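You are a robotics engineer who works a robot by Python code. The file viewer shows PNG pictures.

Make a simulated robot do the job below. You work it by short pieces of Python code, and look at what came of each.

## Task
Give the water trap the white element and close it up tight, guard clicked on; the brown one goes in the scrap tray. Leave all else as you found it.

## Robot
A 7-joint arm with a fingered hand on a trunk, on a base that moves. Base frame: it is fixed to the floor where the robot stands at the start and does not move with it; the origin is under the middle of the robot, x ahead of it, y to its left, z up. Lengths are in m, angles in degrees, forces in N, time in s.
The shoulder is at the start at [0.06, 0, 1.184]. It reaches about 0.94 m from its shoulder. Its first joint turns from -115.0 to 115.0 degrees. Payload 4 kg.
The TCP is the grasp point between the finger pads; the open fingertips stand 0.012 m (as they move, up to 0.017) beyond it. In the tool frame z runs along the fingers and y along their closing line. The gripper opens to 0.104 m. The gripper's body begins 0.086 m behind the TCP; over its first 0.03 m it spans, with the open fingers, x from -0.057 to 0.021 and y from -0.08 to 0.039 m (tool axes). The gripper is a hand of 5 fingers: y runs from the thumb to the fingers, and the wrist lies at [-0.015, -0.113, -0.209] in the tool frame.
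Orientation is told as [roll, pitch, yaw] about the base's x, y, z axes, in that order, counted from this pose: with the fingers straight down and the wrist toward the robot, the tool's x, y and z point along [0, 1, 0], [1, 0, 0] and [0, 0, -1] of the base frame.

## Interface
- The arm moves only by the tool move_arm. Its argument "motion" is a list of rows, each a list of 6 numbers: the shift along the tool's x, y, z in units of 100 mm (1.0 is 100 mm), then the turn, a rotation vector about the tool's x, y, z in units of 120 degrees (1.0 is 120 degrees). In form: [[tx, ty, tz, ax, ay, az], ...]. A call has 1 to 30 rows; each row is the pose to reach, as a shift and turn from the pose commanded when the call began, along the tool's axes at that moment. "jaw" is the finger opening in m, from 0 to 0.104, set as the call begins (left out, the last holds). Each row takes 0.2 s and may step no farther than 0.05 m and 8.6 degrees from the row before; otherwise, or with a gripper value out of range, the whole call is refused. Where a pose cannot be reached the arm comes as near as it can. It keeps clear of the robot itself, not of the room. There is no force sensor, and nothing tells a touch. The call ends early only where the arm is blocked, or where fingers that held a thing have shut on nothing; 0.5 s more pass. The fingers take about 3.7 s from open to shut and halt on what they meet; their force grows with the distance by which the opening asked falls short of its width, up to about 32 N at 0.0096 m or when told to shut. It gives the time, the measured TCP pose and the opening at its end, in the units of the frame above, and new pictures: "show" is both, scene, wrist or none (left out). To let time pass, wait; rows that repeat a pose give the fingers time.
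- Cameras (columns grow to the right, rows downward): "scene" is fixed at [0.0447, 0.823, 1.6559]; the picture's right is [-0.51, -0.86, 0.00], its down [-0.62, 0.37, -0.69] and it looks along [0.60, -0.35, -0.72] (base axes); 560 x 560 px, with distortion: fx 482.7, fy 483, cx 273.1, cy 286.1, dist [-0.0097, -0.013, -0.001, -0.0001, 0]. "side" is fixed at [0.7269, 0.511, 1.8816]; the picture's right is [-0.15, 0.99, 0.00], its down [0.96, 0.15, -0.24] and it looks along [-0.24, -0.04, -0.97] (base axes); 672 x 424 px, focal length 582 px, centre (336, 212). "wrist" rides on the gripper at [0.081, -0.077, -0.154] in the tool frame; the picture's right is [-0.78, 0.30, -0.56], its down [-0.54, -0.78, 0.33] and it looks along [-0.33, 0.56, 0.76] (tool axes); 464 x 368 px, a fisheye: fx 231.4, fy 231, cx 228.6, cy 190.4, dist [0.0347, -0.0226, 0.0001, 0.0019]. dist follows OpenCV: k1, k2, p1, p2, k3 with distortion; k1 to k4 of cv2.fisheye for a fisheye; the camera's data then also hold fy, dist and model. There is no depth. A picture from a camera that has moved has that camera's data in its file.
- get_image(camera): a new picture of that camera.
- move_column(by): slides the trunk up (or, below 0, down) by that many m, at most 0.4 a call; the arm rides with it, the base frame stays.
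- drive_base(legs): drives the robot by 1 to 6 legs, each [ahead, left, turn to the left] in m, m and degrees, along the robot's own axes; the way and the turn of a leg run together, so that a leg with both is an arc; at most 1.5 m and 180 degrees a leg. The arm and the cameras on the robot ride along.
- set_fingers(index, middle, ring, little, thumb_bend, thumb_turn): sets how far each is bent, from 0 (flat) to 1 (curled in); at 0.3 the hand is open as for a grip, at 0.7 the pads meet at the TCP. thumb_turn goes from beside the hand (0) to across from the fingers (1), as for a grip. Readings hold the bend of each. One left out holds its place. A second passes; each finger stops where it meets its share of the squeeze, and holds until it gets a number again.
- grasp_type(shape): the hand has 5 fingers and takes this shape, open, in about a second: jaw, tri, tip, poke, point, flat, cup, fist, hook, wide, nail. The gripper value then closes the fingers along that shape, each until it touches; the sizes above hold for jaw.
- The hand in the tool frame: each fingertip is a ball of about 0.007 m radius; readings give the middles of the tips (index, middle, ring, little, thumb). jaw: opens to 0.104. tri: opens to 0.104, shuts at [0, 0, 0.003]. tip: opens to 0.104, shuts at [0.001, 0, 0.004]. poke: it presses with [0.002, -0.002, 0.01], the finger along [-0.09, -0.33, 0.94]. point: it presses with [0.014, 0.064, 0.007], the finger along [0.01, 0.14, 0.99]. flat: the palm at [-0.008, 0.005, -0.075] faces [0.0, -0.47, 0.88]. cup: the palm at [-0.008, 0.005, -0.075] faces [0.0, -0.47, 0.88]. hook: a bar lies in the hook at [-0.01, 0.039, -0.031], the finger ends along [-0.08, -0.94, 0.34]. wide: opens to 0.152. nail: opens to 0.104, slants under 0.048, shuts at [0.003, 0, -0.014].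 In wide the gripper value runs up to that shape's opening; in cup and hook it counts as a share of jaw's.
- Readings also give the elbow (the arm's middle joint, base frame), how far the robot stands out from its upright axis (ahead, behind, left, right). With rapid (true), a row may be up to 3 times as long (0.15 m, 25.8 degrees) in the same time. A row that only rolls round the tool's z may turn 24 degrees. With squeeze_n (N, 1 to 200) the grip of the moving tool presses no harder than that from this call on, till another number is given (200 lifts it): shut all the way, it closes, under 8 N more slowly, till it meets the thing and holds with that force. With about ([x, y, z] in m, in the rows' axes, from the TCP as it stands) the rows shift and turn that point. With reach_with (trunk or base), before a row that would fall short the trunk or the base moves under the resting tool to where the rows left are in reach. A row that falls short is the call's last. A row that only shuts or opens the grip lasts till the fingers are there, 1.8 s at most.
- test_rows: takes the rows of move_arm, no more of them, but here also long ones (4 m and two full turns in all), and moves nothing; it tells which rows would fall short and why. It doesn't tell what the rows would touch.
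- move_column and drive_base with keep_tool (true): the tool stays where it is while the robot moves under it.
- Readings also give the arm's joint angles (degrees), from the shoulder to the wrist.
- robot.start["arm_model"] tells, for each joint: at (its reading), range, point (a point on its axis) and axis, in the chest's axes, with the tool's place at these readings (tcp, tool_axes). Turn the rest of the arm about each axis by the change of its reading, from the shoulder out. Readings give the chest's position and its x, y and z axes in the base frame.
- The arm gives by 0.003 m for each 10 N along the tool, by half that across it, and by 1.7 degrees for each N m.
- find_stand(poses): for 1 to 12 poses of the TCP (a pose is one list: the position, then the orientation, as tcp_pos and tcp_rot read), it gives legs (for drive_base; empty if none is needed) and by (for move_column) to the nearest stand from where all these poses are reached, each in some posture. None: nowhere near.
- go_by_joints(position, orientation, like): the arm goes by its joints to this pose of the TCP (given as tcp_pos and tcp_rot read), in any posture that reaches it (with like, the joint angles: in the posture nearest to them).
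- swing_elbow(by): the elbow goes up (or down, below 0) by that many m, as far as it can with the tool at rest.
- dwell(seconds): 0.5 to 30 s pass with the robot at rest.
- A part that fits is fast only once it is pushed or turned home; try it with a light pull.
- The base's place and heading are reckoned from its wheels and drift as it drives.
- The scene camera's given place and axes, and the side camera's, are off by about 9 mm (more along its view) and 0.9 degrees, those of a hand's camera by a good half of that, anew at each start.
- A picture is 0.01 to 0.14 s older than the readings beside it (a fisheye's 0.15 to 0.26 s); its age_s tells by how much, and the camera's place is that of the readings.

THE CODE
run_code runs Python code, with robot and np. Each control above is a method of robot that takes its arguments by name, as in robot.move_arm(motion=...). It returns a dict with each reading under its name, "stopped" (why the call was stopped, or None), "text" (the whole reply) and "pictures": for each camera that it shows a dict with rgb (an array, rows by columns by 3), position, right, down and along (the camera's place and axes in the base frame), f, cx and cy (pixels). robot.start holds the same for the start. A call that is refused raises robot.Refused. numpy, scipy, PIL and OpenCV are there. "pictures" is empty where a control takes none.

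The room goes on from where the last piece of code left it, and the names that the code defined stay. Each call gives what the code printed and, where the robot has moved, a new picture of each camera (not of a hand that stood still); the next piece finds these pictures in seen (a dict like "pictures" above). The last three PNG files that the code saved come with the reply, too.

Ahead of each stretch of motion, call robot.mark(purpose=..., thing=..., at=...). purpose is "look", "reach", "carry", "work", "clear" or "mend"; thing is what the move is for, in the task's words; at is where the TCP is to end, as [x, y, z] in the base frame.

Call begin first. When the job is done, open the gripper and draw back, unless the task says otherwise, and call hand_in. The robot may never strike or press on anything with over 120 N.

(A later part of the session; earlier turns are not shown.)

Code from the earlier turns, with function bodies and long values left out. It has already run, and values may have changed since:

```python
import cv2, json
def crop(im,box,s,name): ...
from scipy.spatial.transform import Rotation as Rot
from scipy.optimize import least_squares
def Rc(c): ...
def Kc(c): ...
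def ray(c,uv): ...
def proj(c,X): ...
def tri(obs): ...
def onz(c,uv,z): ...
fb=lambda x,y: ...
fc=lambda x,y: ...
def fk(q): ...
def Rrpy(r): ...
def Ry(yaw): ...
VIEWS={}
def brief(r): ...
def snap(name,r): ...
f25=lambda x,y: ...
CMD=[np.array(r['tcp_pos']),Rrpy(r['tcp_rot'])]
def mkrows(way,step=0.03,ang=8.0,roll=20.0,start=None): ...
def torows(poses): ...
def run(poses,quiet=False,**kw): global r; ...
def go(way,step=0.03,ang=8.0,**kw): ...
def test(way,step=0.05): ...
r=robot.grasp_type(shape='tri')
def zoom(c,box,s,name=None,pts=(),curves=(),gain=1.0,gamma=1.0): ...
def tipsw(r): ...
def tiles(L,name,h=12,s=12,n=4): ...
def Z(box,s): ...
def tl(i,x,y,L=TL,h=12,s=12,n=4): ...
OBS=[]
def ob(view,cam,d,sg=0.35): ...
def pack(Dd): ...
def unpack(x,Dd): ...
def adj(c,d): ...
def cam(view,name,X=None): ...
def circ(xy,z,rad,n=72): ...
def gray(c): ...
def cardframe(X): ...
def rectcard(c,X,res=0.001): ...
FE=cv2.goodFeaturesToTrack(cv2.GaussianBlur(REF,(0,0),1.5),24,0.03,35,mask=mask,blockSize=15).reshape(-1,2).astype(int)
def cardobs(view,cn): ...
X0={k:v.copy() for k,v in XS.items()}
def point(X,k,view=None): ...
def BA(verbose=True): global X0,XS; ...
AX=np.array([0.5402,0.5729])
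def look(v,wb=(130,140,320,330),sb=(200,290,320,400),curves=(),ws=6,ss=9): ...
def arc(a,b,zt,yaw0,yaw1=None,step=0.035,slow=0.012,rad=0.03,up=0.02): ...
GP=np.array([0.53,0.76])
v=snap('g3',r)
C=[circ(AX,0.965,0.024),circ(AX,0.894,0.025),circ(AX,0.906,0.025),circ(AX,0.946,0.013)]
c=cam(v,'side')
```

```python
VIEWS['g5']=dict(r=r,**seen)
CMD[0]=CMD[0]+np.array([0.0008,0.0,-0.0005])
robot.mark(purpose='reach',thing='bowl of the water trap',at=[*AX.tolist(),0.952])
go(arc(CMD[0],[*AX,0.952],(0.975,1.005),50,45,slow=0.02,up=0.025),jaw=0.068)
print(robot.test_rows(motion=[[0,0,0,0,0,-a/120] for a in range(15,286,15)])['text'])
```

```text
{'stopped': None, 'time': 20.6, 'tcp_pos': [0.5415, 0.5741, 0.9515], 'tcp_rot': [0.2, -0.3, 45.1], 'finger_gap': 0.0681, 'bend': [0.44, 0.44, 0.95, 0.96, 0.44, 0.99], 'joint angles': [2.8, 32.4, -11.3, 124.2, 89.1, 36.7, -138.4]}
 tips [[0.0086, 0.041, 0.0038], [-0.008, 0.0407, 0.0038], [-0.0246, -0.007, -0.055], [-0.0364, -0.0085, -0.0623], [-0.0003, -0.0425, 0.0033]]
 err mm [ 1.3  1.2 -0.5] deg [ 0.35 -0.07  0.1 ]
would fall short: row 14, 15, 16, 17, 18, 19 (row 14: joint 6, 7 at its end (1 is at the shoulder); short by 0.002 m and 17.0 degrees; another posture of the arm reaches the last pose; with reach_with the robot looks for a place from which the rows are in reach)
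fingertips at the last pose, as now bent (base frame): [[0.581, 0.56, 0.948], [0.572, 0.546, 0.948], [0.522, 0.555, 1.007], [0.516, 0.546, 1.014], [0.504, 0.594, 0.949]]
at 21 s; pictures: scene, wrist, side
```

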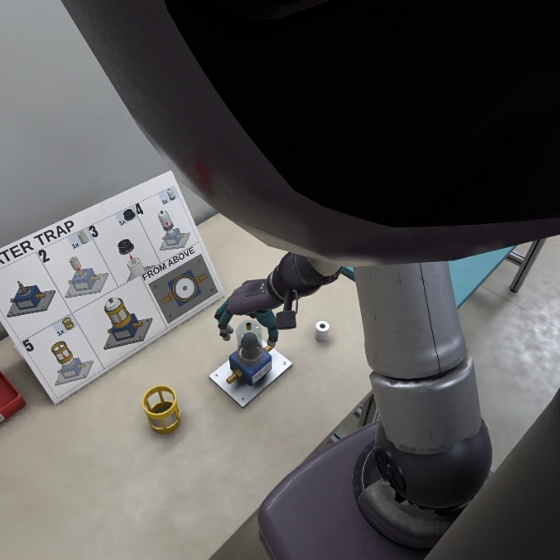

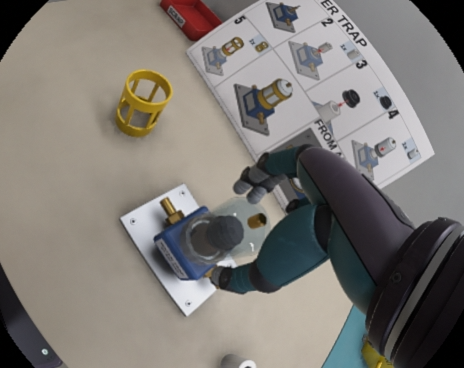

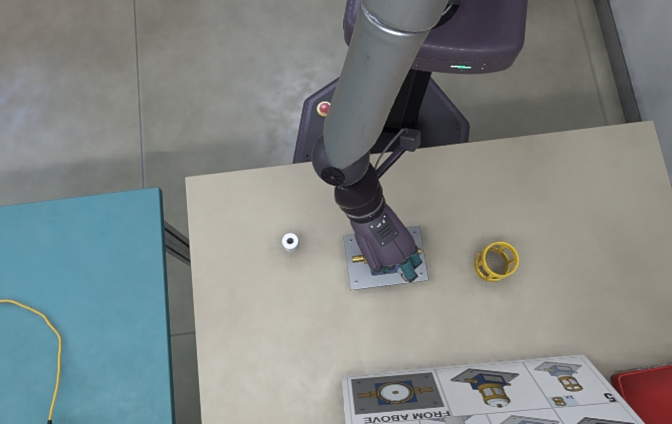

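```python
v=VIEWS['b0']=dict(r=r,**seen)
def dark(c,uv,rad=3):
    g=gray(c);g=cv2.GaussianBlur(g,(0,0),2.0)-cv2.GaussianBlur(g,(0,0),0.8);x,y=np.round(uv).astype(int)
    if not(6<x<g.shape[1]-7 and 6<y<g.shape[0]-7):return None,0
    w=g[y-rad:y+rad+1,x-rad:x+rad+1];j,k=np.unravel_index(w.argmax(),w.shape);j+=y-rad;k+=x-rad
    dx=0.5*(g[j,k-1]-g[j,k+1])/(g[j,k-1]-2*g[j,k]+g[j,k+1]);dy=0.5*(g[j-1,k]-g[j+1,k])/(g[j-1,k]-2*g[j,k]+g[j+1,k])
    return np.array([k+dx,j+dy]),g[j,k]
def screws(v,pr=True):
    c=cam(v,'wrist');d={}
    for k in('h1','h2','h3','h4'):
        X=point(XS,k);u=proj(c,X)[0];m,s=dark(c,u)
        if m is not None and s>14:
            d[k]=m
            if pr:print(k,m,round(float(s)),'px',(m-u).round(2),'mm',((onz(c,m,X[2])-X)*1000)[:2].round(1))
    return d
screws(v)
look(v,curves=[circ(AX,0.965,0.024),circ(AX,0.894,0.025),circ(AX,0.988,0.005,20)])
```

```text
h1 [182.5946 192.7538] 39 px [-0.58  0.93] mm [-1.2 -1.1]
h2 [132.8656 220.8943] 55 px [0.03 0.54] mm [-0.1 -0.6]
h3 [188.565  303.2375] 48 px [-1.31 -0.92] mm [-1.1  1.7]
h4 [229.4476 267.7232] 33 px [-2.21  1.4 ] mm [-4.  -0.4]
at 21 s; pictures: a.png, b.png
```

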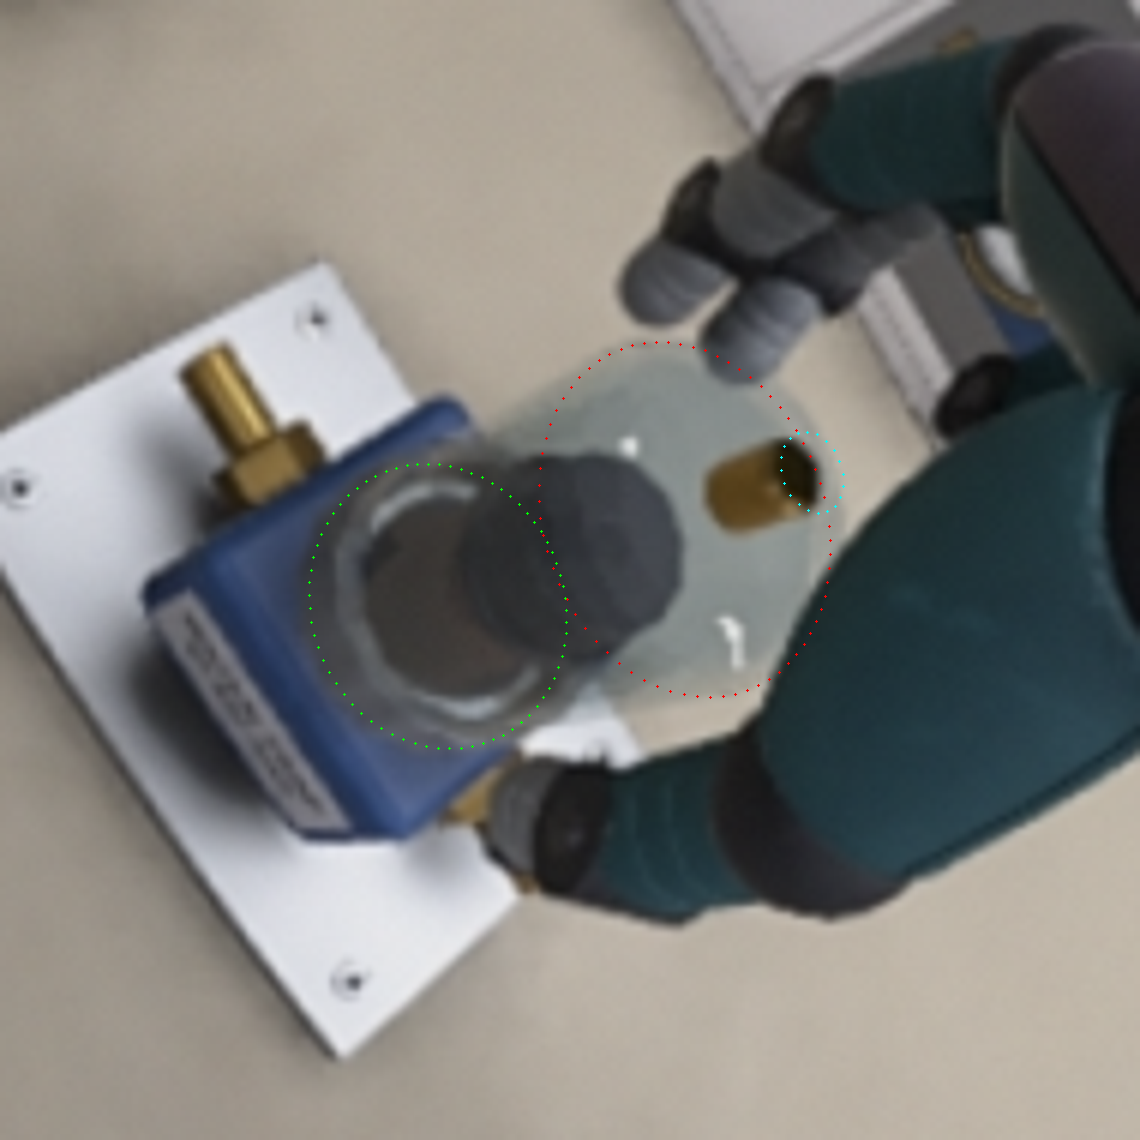

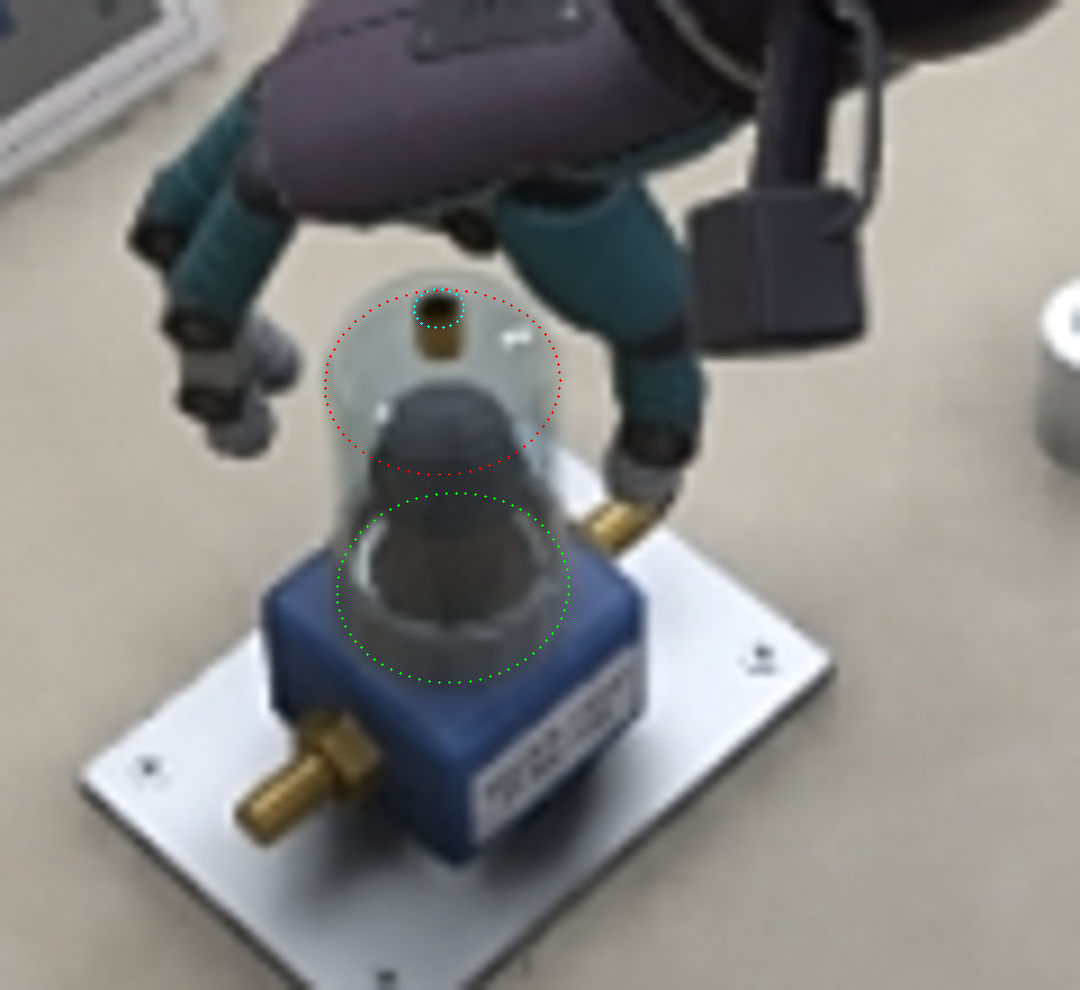

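```python
import inspect
z=Z((130,140),6)
ob('b0','wrist',{k:u for k,u in screws(VIEWS['b0'],False).items() if k!='h4'},0.25);ob('b0','wrist',dict(drain=z(793,474),c1=z(326,258),c3=z(345,1062)),0.5);ob('b0','wrist',dict(tip0=z(659,284),tip1=z(741,343)),0.8)
ob('g2','wrist',{k:u for k,u in screws(VIEWS['g2'],False).items() if k!='h4'},0.25);ob('g2','wrist',dict(drain=z(727,495),c1=z(330,276),c3=z(280,1052)),0.5)
ob('g0','wrist',{k:u for k,u in screws(VIEWS['g0'],False).items() if k=='h2'},0.25)
ob('g5','wrist',{k:u for k,u in screws(VIEWS['g5'],True).items() if k=='h1'},0.25)
z=Z((200,290),9);ob('b0','scene',dict(tip0=z(243,427),tip1=z(269,365),tip4=z(640,472)),0.7)
for n in('b0','g2','g5'):
    d=cardobs(n,'wrist');print(n,len(d));ob(n,'wrist',d,0.25)
Wn=VIEWS['b0']['wrist'];rr=VIEWS['b0']['r']
# nominal mount in the tool frame
MP=[];MR=[]
for n in('start','drive','pre','g0','g1','g2','g3','g5','b0'):
    rr=VIEWS[n]['r'];Rt=Rrpy(rr['tcp_rot']);MP.append(Rt.T@(VIEWS[n]['wrist']['position']-rr['tcp_pos']));MR.append(Rt.T@Rc(VIEWS[n]['wrist']))
print(np.array(MP));MP=np.median(MP,0);MRm=Rot.from_matrix(MR).mean();print(np.degrees((Rot.from_matrix(MR)*MRm.inv()).as_rotvec()));MR=MRm.as_matrix()
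def cam(view,name,X=None,dv=None):
    X=X or XS;c=VIEWS[view][name] if isinstance(view,str) else view[name]
    if name=='wrist':
        if dv is None: dv=X.get('v_'+view) if isinstance(view,str) else view.get('dv')
        if dv is not None:   # small shift and turn about the TCP, base axes
            R=Rc(c);t=c['position']-R@MR.T@MP;Q=Rot.from_rotvec(dv[3:]).as_matrix();c=dict(c);c['position']=t+dv[:3]+Q@(c['position']-t);c['right'],c['down'],c['along']=(Q@R).T
    return adj(c,X[{'scene':'sc','side':'si','wrist':'wr'}[name]])
PV=np.r_[[0.0008]*3,[0.004]*3]
def BA(verbose=True):
    global XS,X0
    for o in OBS:
        if o[1]=='wrist': X0.setdefault('v_'+o[0],np.zeros(6))
    G={}
    for i,o in enumerate(OBS):G.setdefault(o[:2],[]).append(i)
    UV=np.array([o[3] for o in OBS]);SGM=np.array([o[4] for o in OBS])[:,None]
    def pt(X,k,view):
        p=point(X,k,view)
        if k.startswith('tip'):
            t=np.array(VIEWS[view]['r']['tcp_pos']);dv=X['v_'+view];p=p+dv[:3]+np.cross(dv[3:],p-t)
        return p
    def res(x):
        X=unpack(x,X0);E=np.zeros_like(UV);pc={}
        o,eu,ev,L,H=cardframe(X)
        for i in range(len(FE)): f=FE[i]*0.001+X['f%d'%i];pc['f%d'%i]=o+eu*f[0]+ev*f[1]
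        for (view,cn),I in G.items(): E[I]=proj(cam(view,cn,X),[pc[OBS[i][2]] if OBS[i][2] in pc else pt(X,OBS[i][2],view) for i in I])
        R=list(((E-UV)/SGM).ravel())
        for k in('sc','si'):R+=list(X[k]/np.r_[[0.012]*3,[0.015]*3])
        R+=list(X['wr']/np.r_[[0.005]*3,[0.007]*3])
        for k in X:
            if k.startswith('v_'):R+=list(X[k]/PV)
            if k in pc:R+=list(X[k]/0.01)
        R+=list(X['pl'][:2]/0.0003)+[(X['kL'][2]-X['kR'][2])/0.0005]
        return np.array(R)
    s=least_squares(res,pack(X0),x_scale=0.01,loss='soft_l1',f_scale=2,max_nfev=12);XS=unpack(s.x,X0);sd=unpack(np.sqrt(np.diag(np.linalg.pinv(s.jac.T@s.jac))),X0)
    X0={k:v.copy() for k,v in XS.items()}
    for k in XS:
        if k[0]!='f' and k[0]!='k' and (verbose or not k.startswith('v_')): print(k,XS[k],'+-',sd[k])
    for i,o in enumerate(OBS):
        e=s.fun[2*i:2*i+2]
        if np.hypot(*e)>2.2 or (verbose and o[2].startswith('tip')):print(o[:3],e*o[4])
    print('cost',s.cost,len(OBS))
BA()
```

```text
h1 [260.2566 333.1261] 43 px [1.72 0.49] mm [ 2.1 -1.8]
b0 22
g2 19
g5 10
[[ 0.0813 -0.0766 -0.154 ]
 [ 0.0799 -0.0759 -0.1539]
 [ 0.08   -0.077  -0.1552]
 [ 0.0809 -0.0748 -0.1542]
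 [ 0.0802 -0.0765 -0.1544]
 [ 0.0797 -0.0755 -0.1548]
 [ 0.0805 -0.0768 -0.1557]
 [ 0.0801 -0.0767 -0.1551]
 [ 0.0803 -0.0767 -0.1549]]
[[ 0.0188  0.0009 -0.0666]
 [-0.0702 -0.0848  0.0597]
 [-0.0288  0.1363  0.0131]
 [ 0.0952 -0.046   0.0649]
 [ 0.0499 -0.1006  0.0215]
 [-0.0761  0.0161  0.0742]
 [-0.0269  0.0269 -0.0593]
 [ 0.0309  0.0754  0.0158]
 [ 0.0071 -0.0242 -0.1233]]
sc [ 0.0068 -0.0033 -0.0046  0.0049  0.0019 -0.0043] +- [0.0033 0.0029 0.0029 0.003  0.0037 0.0028]
si [ 0.003  -0.0019 -0.0012  0.0029 -0.0002  0.0079] +- [0.0027 0.0033 0.003  0.0032 0.0027 0.0038]
wr [-0.0071  0.0031 -0.0047 -0.0017 -0.0019  0.0028] +- [0.0007 0.0008 0.0012 0.003  0.0027 0.0031]
ax [0.5405 0.5739] +- [0.0009 0.0005]
pl [-0.0002  0.0001  0.272   0.8473  0.0497  0.0696  0.0381  0.058   0.0023] +- [0.0003 0.0002 0.0038 0.0013 0.0002 0.0003 0.0002 0.0002 0.0004]
zd [0.9887] +- [0.0012]
zs [0.9484] +- [0.0013]
white [0.5409 0.4026 0.8791] +- [0.0013 0.001  0.0016]
tc [0.4417 0.1824 0.8372] +- [0.0021 0.0021 0.0028]
v_pre [ 0.0011  0.001  -0.0002  0.0009 -0.0005 -0.0113] +- [0.0005 0.0005 0.0005 0.0019 0.002  0.002 ]
v_drive [-0.0007 -0.0005  0.0008  0.0026  0.0006  0.0015] +- [0.0006 0.0006 0.0006 0.0025 0.0024 0.002 ]
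v_g0 [ 0.0003 -0.0004 -0.0003 -0.0001 -0.0003  0.0022] +- [0.0004 0.0004 0.0005 0.0019 0.002  0.0019]
v_b0 [-0.0004 -0.0003  0.0042  0.0008 -0.0029 -0.0005] +- [0.0004 0.0004 0.0006 0.0019 0.0021 0.0019]
v_g2 [-0.0001 -0.0001 -0.001  -0.0015  0.0003  0.0013] +- [0.0004 0.0004 0.0006 0.0019 0.002  0.0019]
v_g5 [-0.0001  0.0003 -0.0009 -0.0018  0.0015  0.0007] +- [0.0006 0.0007 0.0007 0.0024 0.0025 0.0027]
('pre', 'wrist', 'tip0') [-0.8459 -0.3202]
('pre', 'wrist', 'tip1') [-0.4674 -1.8168]
('pre', 'wrist', 'tip4') [-0.7457  1.0981]
('pre', 'scene', 'tip0') [-0.67   -0.1308]
('pre', 'scene', 'tip4') [-0.2348  0.6008]
('g0', 'wrist', 'f14') [0.2332 0.6226]
('g0', 'wrist', 'tip0') [-0.5126  1.1563]
('g0', 'scene', 'tip0') [ 1.2656 -0.0375]
('g0', 'scene', 'tip4') [0.5656 0.4917]
('b0', 'wrist', 'tip0') [-0.1298 -0.2255]
('b0', 'wrist', 'tip1') [-0.6559 -0.4485]
('b0', 'scene', 'tip0') [-0.2408 -1.502 ]
('b0', 'scene', 'tip1') [-0.1761 -1.3079]
('b0', 'scene', 'tip4') [ 0.3017 -0.9622]
cost 60.508223602643554 230
at 21 s; pictures: none, as the robot has not moved
```

```python
g=robot.get_image(camera='wrist');print(g['text'],g['taken'],g['pictures']['wrist']['age_s'],VIEWS['b0']['wrist']['age_s'])
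screws(dict(wrist=g['pictures']['wrist']))
```

```text
taken  0.236 0.236
h1 [182.5977 192.7403] 38 px [-1.25  1.07] mm [-2.2 -1.1]
h2 [132.8643 220.8957] 53 px [-0.61  0.87] mm [-1.  -0.8]
h3 [188.5772 303.2376] 47 px [-1.71 -0.71] mm [-1.7  1.7]
h4 [229.33   267.7402] 32 px [-2.78  1.57] mm [-5.  -0.3]
at 21 s; pictures: none, as the robot has not moved
```

```python
AX=np.array([0.5403,0.5734]);CMD[0]=CMD[0]+np.array([0.0006,0.0005,0])
robot.mark(purpose='reach',thing='bowl',at=[*AX.tolist(),0.951])
p=(np.r_[AX,0.951],Ry(45))
run([p]*8,jaw=0.0)
def tipc(r):
    t=np.array(r['fingertips'])[[0,1,4],:2];A=2*(t[1:]-t[0]);b=(t[1:]**2).sum(1)-(t[0]**2).sum();c=np.linalg.solve(A,b)
    return (c*1000).round(1),round(np.linalg.norm(t[0]-c)*1000,1),np.array(r['tcp_pos'])+Rrpy(r['tcp_rot'])@np.r_[c,0]
print(tipc(r))
v=snap('b1',r);screws(v);look(v,curves=[circ(AX,0.965,0.024),circ(AX,0.894,0.025),circ(AX,0.988,0.005,20)])
```

```text
{'stopped': None, 'time': 22.7, 'tcp_pos': [0.5401, 0.5735, 0.9509], 'tcp_rot': [0.2, -0.2, 45.3], 'finger_gap': 0.0352, 'bend': [0.54, 0.55, 0.99, 1.0, 0.58, 1.0], 'joint angles': [2.9, 32.5, -11.4, 124.4, 89.2, 36.8, -138.8]}
 tips [[0.0094, 0.0281, 0.0039], [-0.0097, 0.0264, 0.0043], [-0.0247, -0.0074, -0.0618], [-0.0358, -0.0076, -0.0664], [-0.0011, -0.0275, 0.0029]]
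 err mm [-0.2  0.1 -0.1] deg [0.28 0.   0.3 ]
(array([2.2, 0.7]), np.float64(28.4), array([0.539 , 0.5755, 0.9509]))
h1 [185.0974 190.1085] 51 px [-0.01  0.21] mm [-0.1 -0.3]
h2 [134.6415 218.2935] 49 px [-0.37  0.46] mm [-0.6 -0.4]
h3 [191.2769 302.8918] 65 px [-0.09  1.18] mm [-0.7 -1.3]
at 23 s; pictures: scene, wrist, side, a.png, b.png
```

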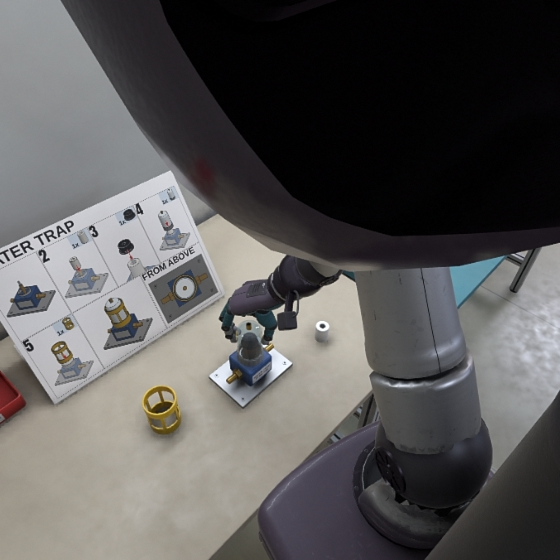

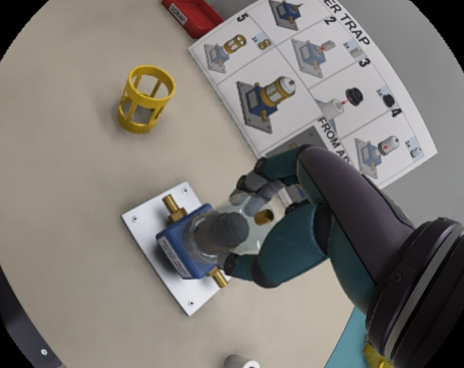

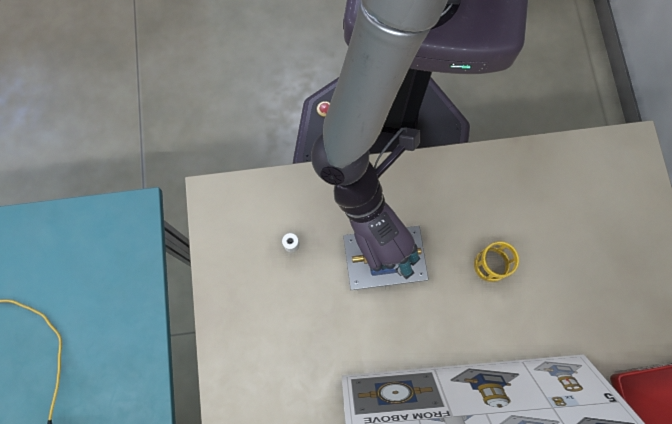

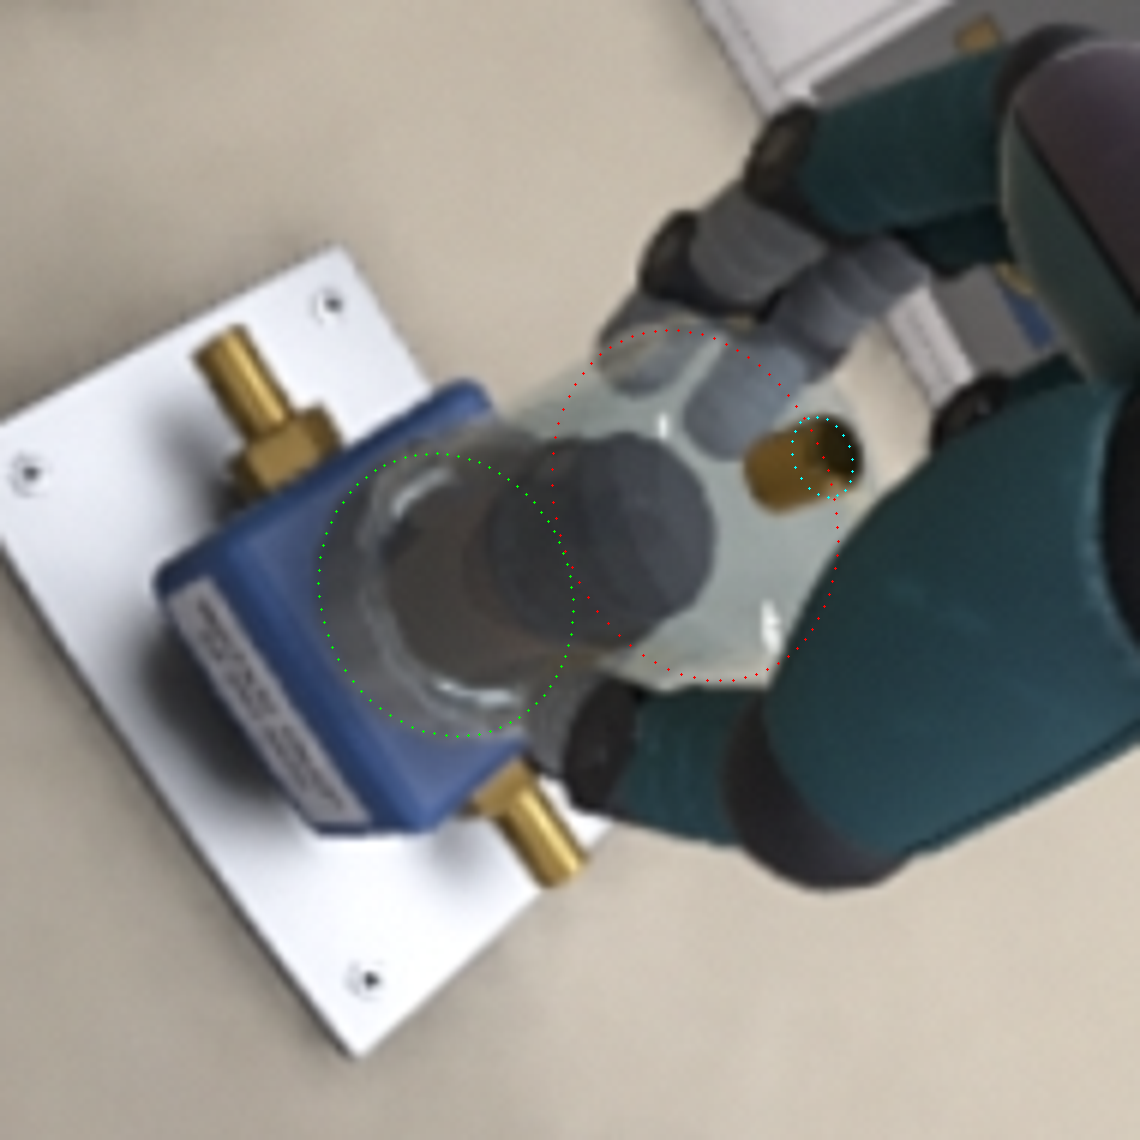

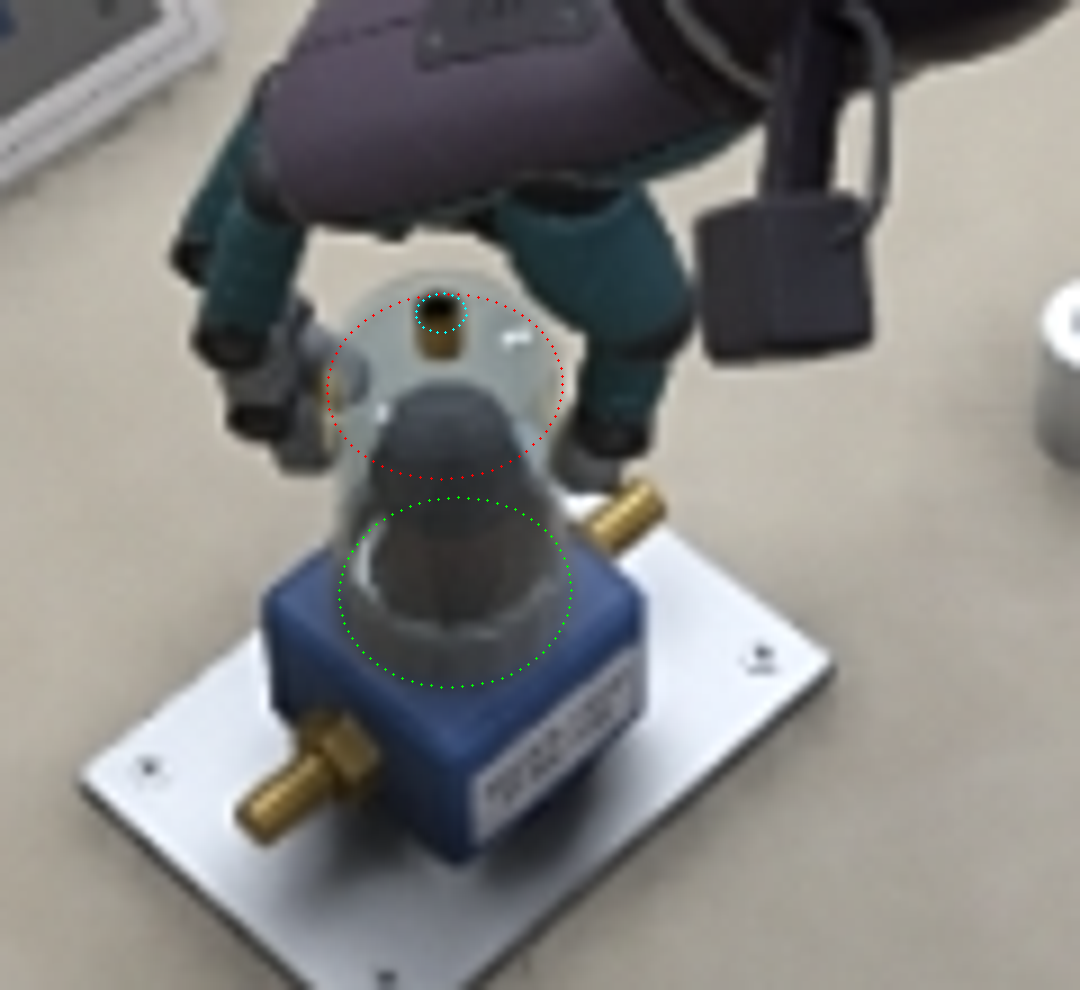

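```python
YAW=[45.]
def turn(yaws,z=None,xy=None,**kw):
    p0=CMD[0].copy();p1=p0.copy()
    if z is not None:p1[2]=z
    if xy is not None:p1[:2]=xy
    n=len(yaws);r=run([(p0+(p1-p0)*(i+1)/n,Ry(y)) for i,y in enumerate(yaws)],**kw);YAW[0]=yaws[-1];print(' tipc',tipc(r));return r
robot.mark(purpose='work',thing='bowl',at=[*AX.tolist(),0.952])
turn([49,55,63,71,79,87,95,103,111,119,127,133,135],z=0.952)
v=snap('b2',r);screws(v);look(v,curves=[circ(AX,0.895,0.025),circ(AX,0.9887,0.005,20)])
```

```text
{'stopped': None, 'time': 25.8, 'tcp_pos': [0.5409, 0.5742, 0.9511], 'tcp_rot': [-0.1, -0.2, 135.1], 'finger_gap': 0.0343, 'bend': [0.54, 0.55, 1.0, 1.0, 0.58, 1.0], 'joint angles': [-1.3, 46.6, -9.8, 93.2, 29.6, 75.0, -160.1]}
 tips [[0.0094, 0.0281, 0.0039], [-0.0085, 0.027, 0.0039], [-0.0251, -0.0038, -0.066], [-0.0376, -0.0048, -0.0697], [-0.002, -0.0278, 0.0026]]
 err mm [ 0.6  0.8 -0.9] deg [0.21 0.07 0.1 ]
 tipc (array([2.1, 0.5]), np.float64(28.6), array([0.5391, 0.573 , 0.9511]))
h2 [203.3384 196.1444] 17 px [ 0.21 -1.03] mm [-1.3  0.9]
h3 [129.1789 243.3552] 29 px [0.42 0.12] mm [0.2 0.4]
h4 [168.8804 299.9936] 61 px [ 0.93 -0.11] mm [0.3 1.1]
at 26 s; pictures: scene, wrist, side, a.png, b.png
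```

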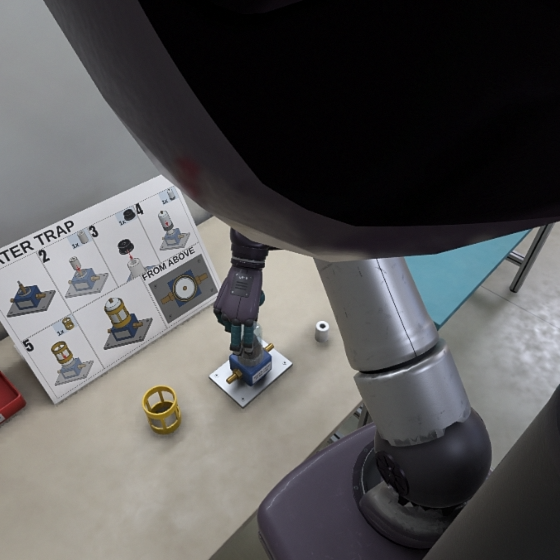

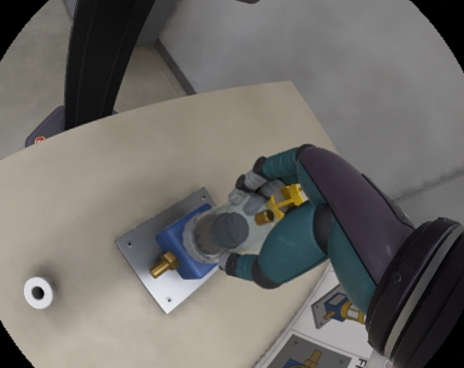

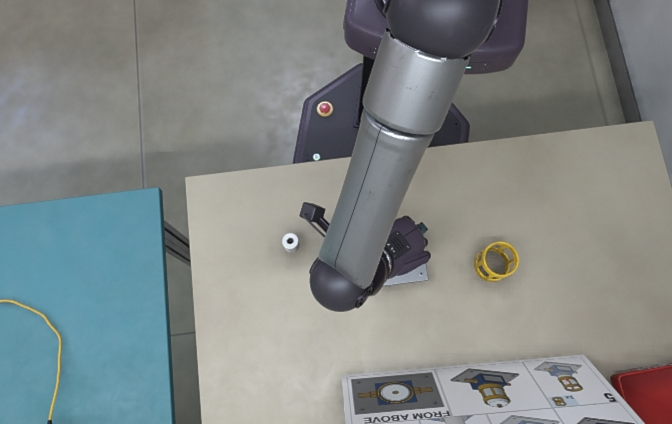

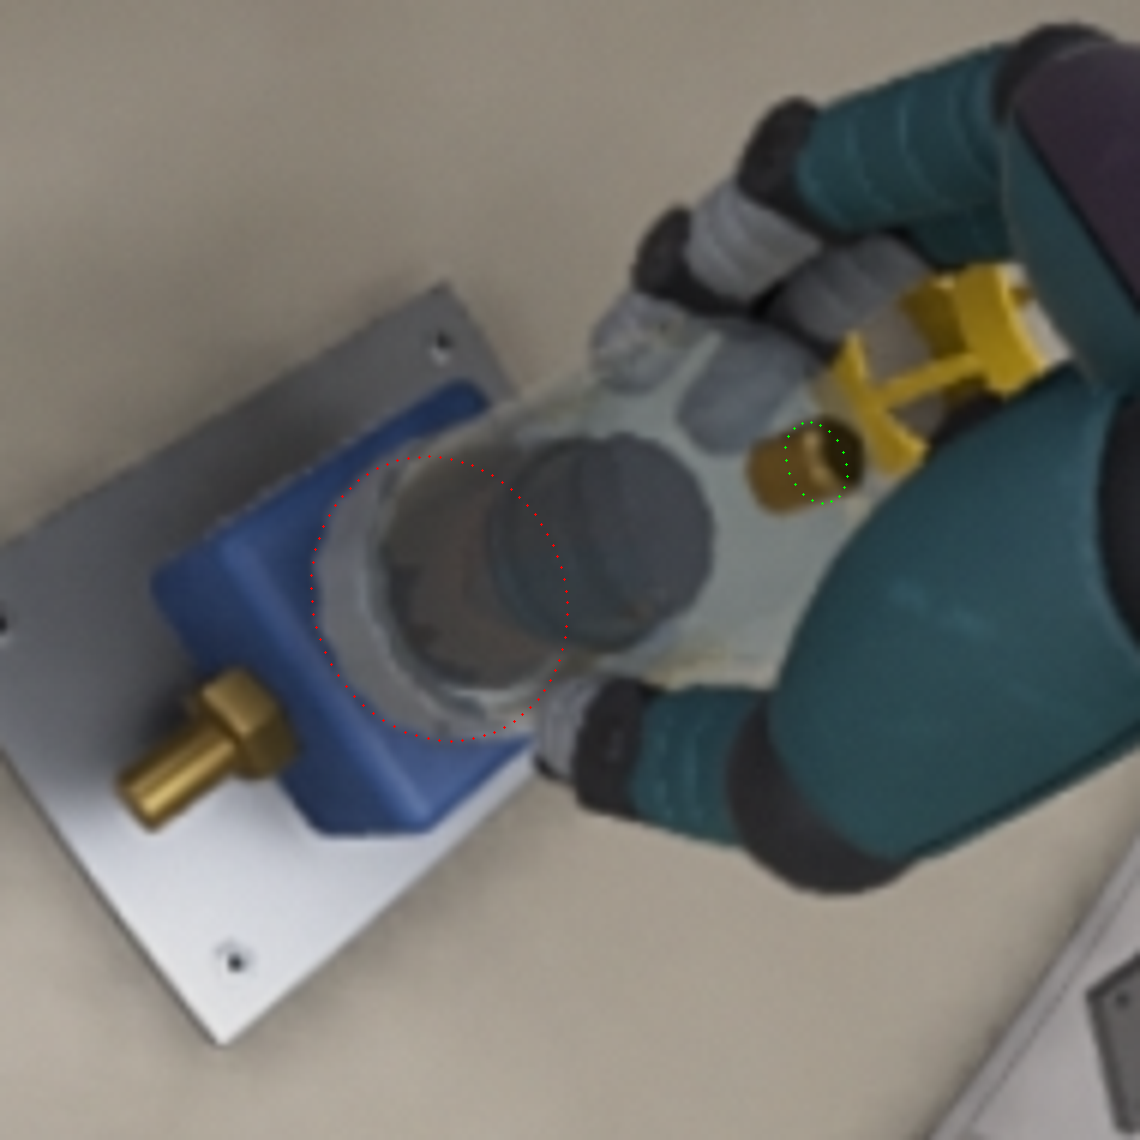

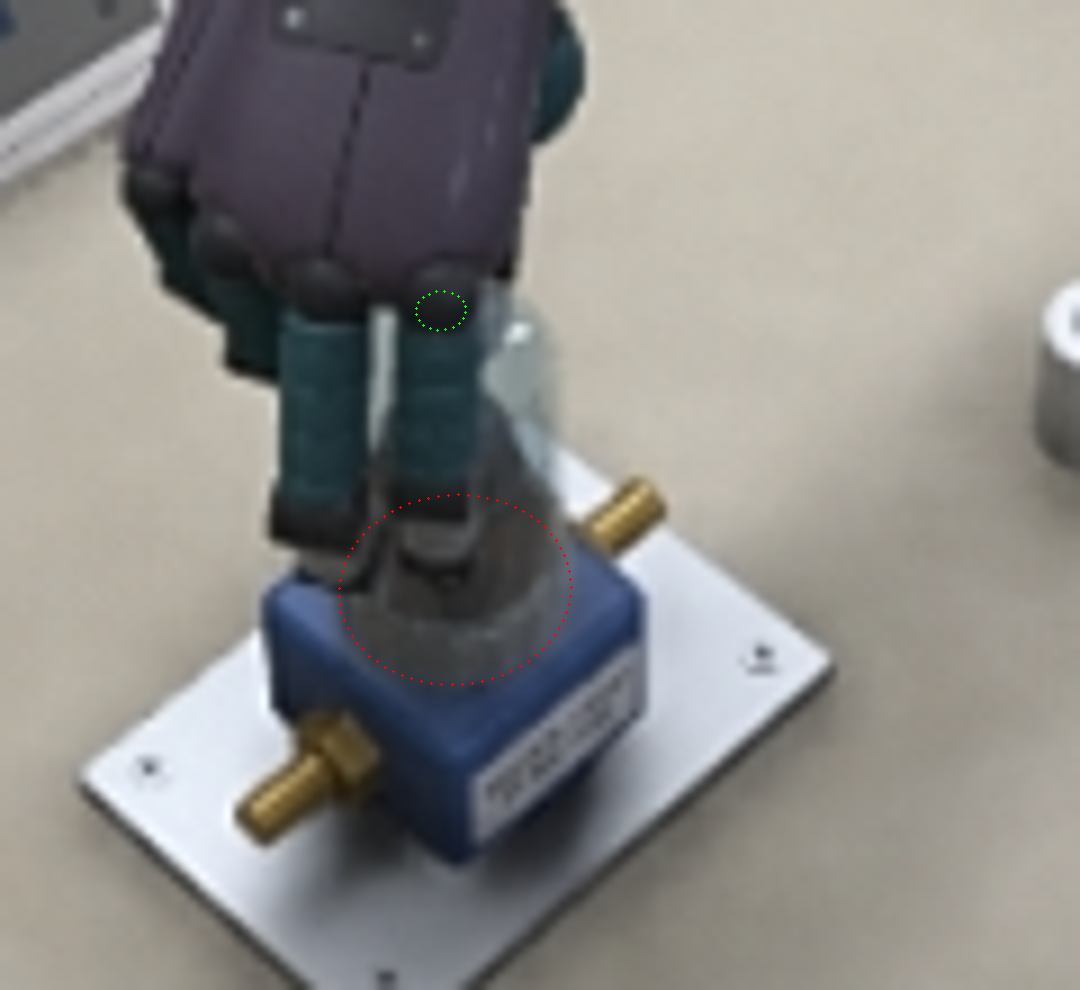

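```python
robot.mark(purpose='work',thing='bowl',at=[*AX.tolist(),0.956])
turn([142,150,157,163,165],z=0.956)
v=snap('b3',r);screws(v);look(v,curves=[circ(AX,0.895,0.025),circ(AX,0.9887,0.005,20)])
```

```text
{'stopped': None, 'time': 27.2, 'tcp_pos': [0.5403, 0.5764, 0.9522], 'tcp_rot': [-0.3, -0.3, 165.1], 'finger_gap': 0.0352, 'bend': [0.54, 0.55, 1.0, 1.0, 0.55, 1.0], 'joint angles': [1.1, 48.0, 2.9, 88.9, 7.6, 79.1, -168.5]}
 tips [[0.0084, 0.0284, 0.0044], [-0.01, 0.0277, 0.0045], [-0.0251, -0.0038, -0.066], [-0.0376, -0.0048, -0.0697], [0.0011, -0.028, 0.0033]]
 err mm [ 0.   3.  -3.8] deg [0.37 0.21 0.1 ]
 tipc (array([0.2, 0.8]), np.float64(28.8), array([0.5395, 0.5764, 0.9522]))
h3 [136.604  213.9933] 29 px [0.83 2.17] mm [2.2 1.5]
h4 [143.0181 281.9578] 52 px [2.64 1.72] mm [1.3 3.2]
at 27 s; pictures: scene, wrist, side, a.png, b.png
```

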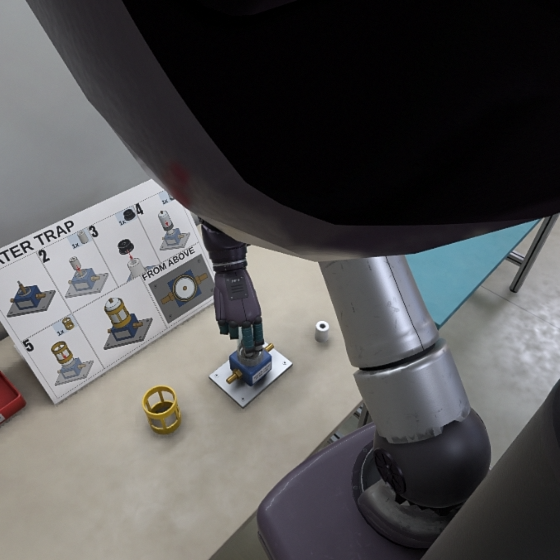

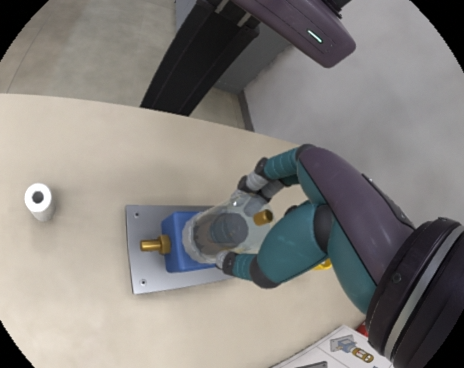

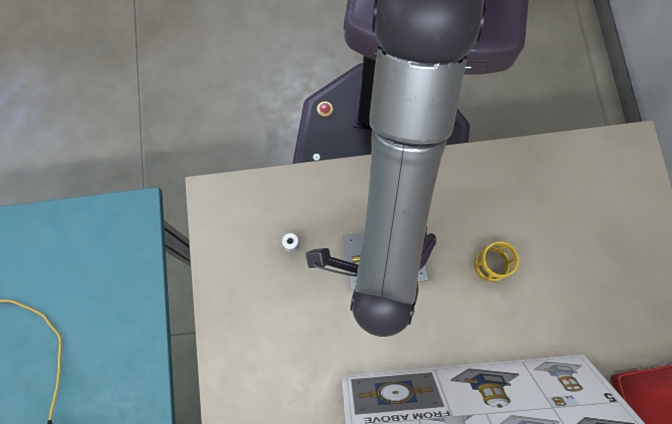

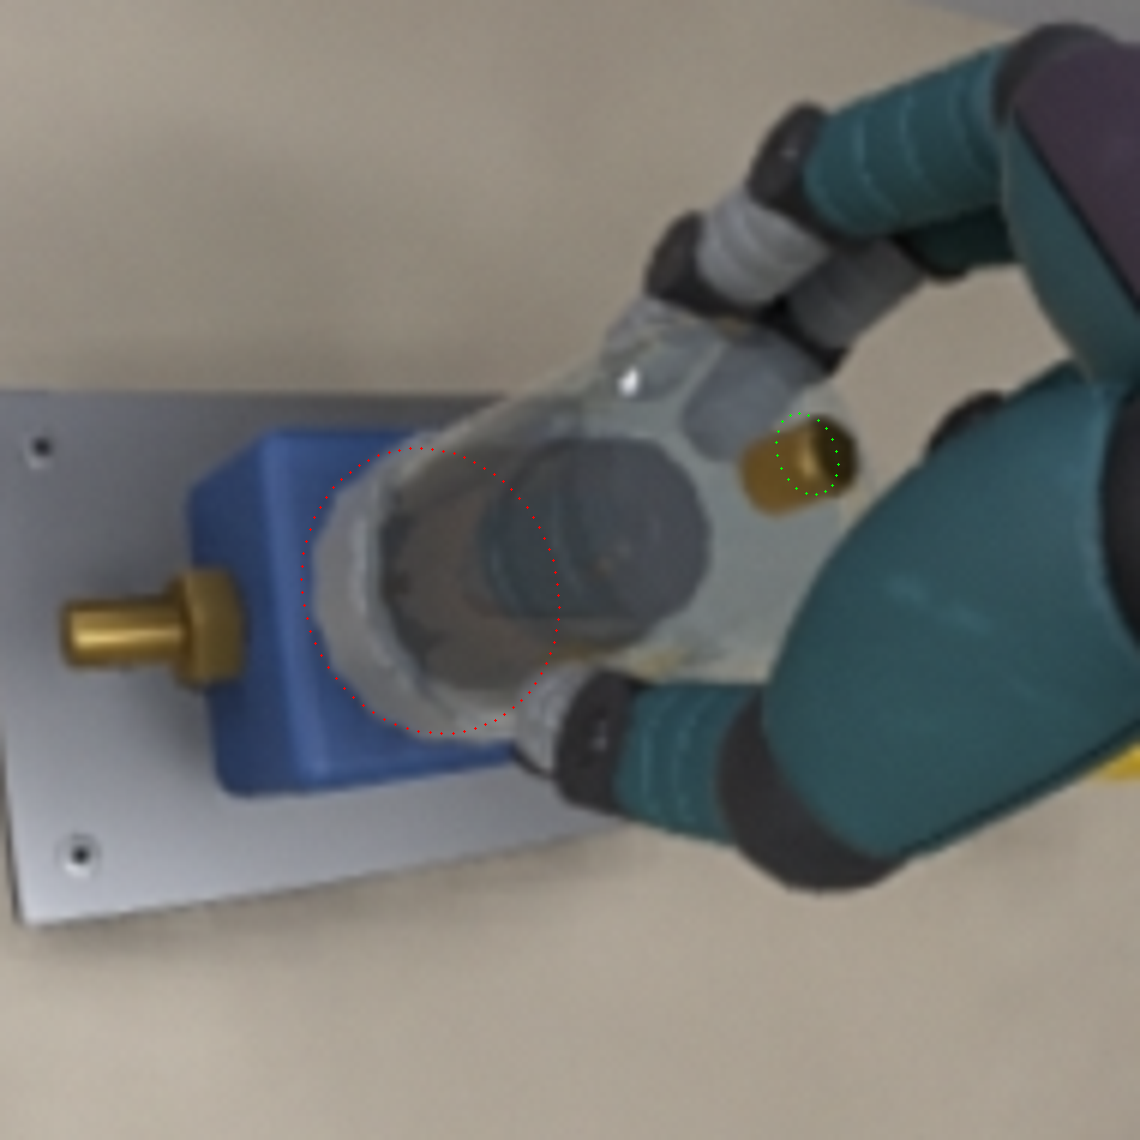

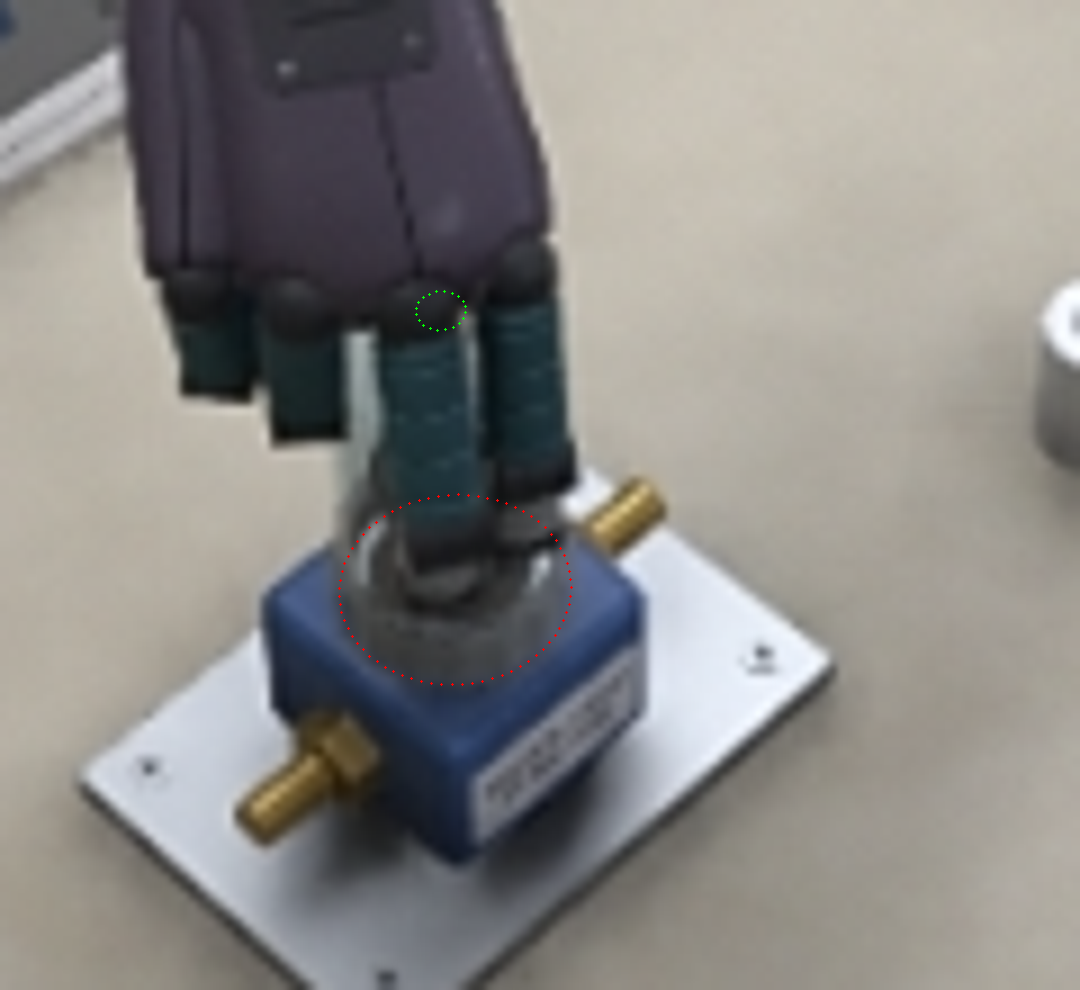

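```python
def flip_path(zs):
    L=[(CMD[0][2],y) for y in(153,137,121,105,89)]
    z0=CMD[0][2]
    for i in range(1,11): L.append((z0+(zs-z0)*np.sin(np.pi/2*i/10)**2,89-8.5*i))
    for i in range(1,11): L.append((0.952+(zs-0.952)*np.cos(np.pi/2*i/10)**2,4-8.5*i))
    L+=[(0.952,y) for y in(-97,-113,-128,-138,-140)]
    return [(np.r_[AX,z],Ry(y)) for z,y in L]
for zs in(1.01,1.025,1.04,1.055,1.07):
    Pp=flip_path(zs);Pp=Pp[4:25]+[Pp[-1]]+[(np.r_[AX,0.952],Ry(y)) for y in(-90,-45,0,45,90,120,150)]
    print(zs,robot.test_rows(motion=torows(Pp))['text'].split('\n')[0])
```

```text
1.01 every row is in reach
1.025 every row is in reach
1.04 every row is in reach
1.055 every row is in reach
1.07 every row is in reach
at 27 s; pictures: scene, wrist, side
```

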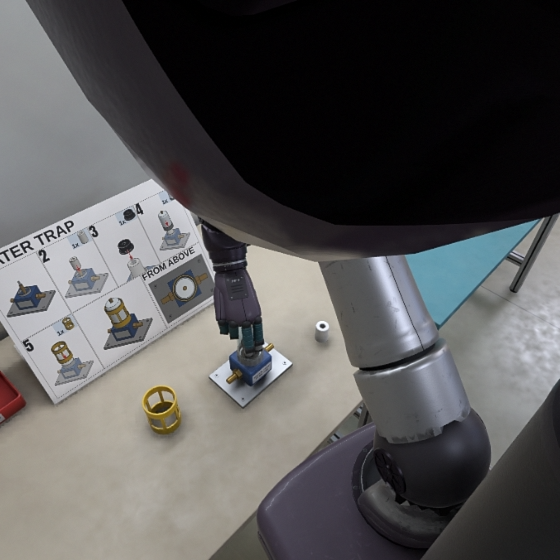

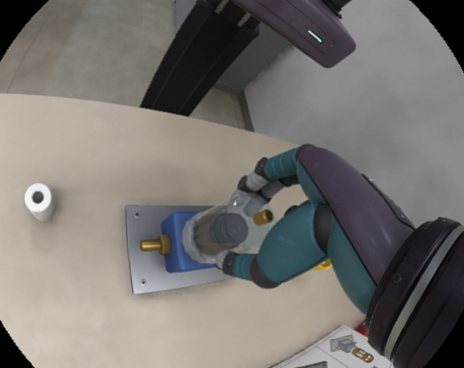

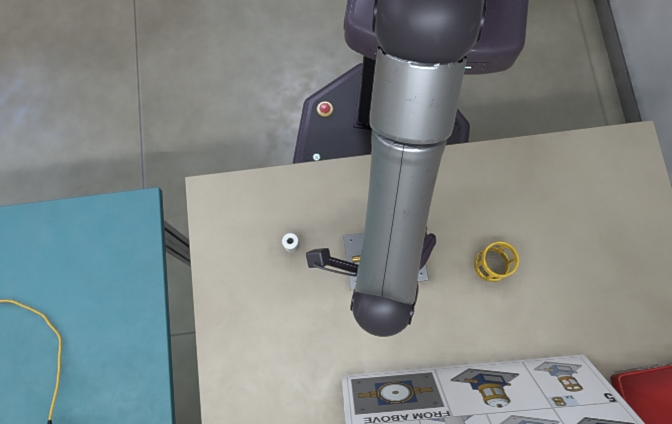

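```python
robot.mark(purpose='reach',thing='bowl (new grip for the next stroke)',at=[*AX.tolist(),0.952])
run([(np.r_[AX,0.953],Ry(165))]*4,jaw=0.072)
run(flip_path(1.035));YAW[0]=-140
v=snap('b4',r);screws(v);look(v,curves=[circ(AX,0.895,0.025),circ(AX,0.9897,0.005,20)])
```

```text
{'stopped': None, 'time': 28.6, 'tcp_pos': [0.5397, 0.5733, 0.9521], 'tcp_rot': [-0.2, -0.3, 165.0], 'finger_gap': 0.0708, 'bend': [0.42, 0.42, 0.97, 0.97, 0.43, 0.99], 'joint angles': [2.8, 48.2, 4.9, 88.7, 6.1, 79.1, -167.3]}
 tips [[0.0094, 0.0434, 0.004], [-0.0076, 0.0425, 0.004], [-0.0256, -0.007, -0.0574], [-0.0362, -0.0086, -0.0626], [-0.0004, -0.0436, 0.0031]]
 err mm [-0.6 -0.1 -0.9] deg [ 0.27  0.24 -0.  ]
{'stopped': None, 'time': 35.5, 'tcp_pos': [0.54, 0.573, 0.9531], 'tcp_rot': [0.0, -0.2, -140.0], 'finger_gap': 0.0703, 'bend': [0.42, 0.42, 0.95, 0.96, 0.43, 0.99], 'joint angles': [-9.4, 45.3, 4.8, 94.6, 160.0, -75.2, -15.9]}
 tips [[0.0094, 0.0434, 0.004], [-0.0076, 0.0425, 0.004], [-0.0246, -0.0069, -0.0566], [-0.0372, -0.0079, -0.0617], [-0.0004, -0.0436, 0.0031]]
 err mm [-0.3 -0.4  1.1] deg [-0.13  0.15 -0.  ]
h1 [197.2074 302.7865] 25 px [0.33 0.1 ] mm [-0.3  0.3]
h2 [234.7719 261.9632] 23 px [0.52 0.5 ] mm [-0.4  1. ]
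h3 [181.3618 191.3584] 32 px [ 0.35 -0.27] mm [-0.6 -0.2]
h4 [134.1228 224.6339] 45 px [ 0.48 -0.7 ] mm [-0.8 -0.6]
at 36 s; pictures: scene, wrist, side, a.png, b.png
```

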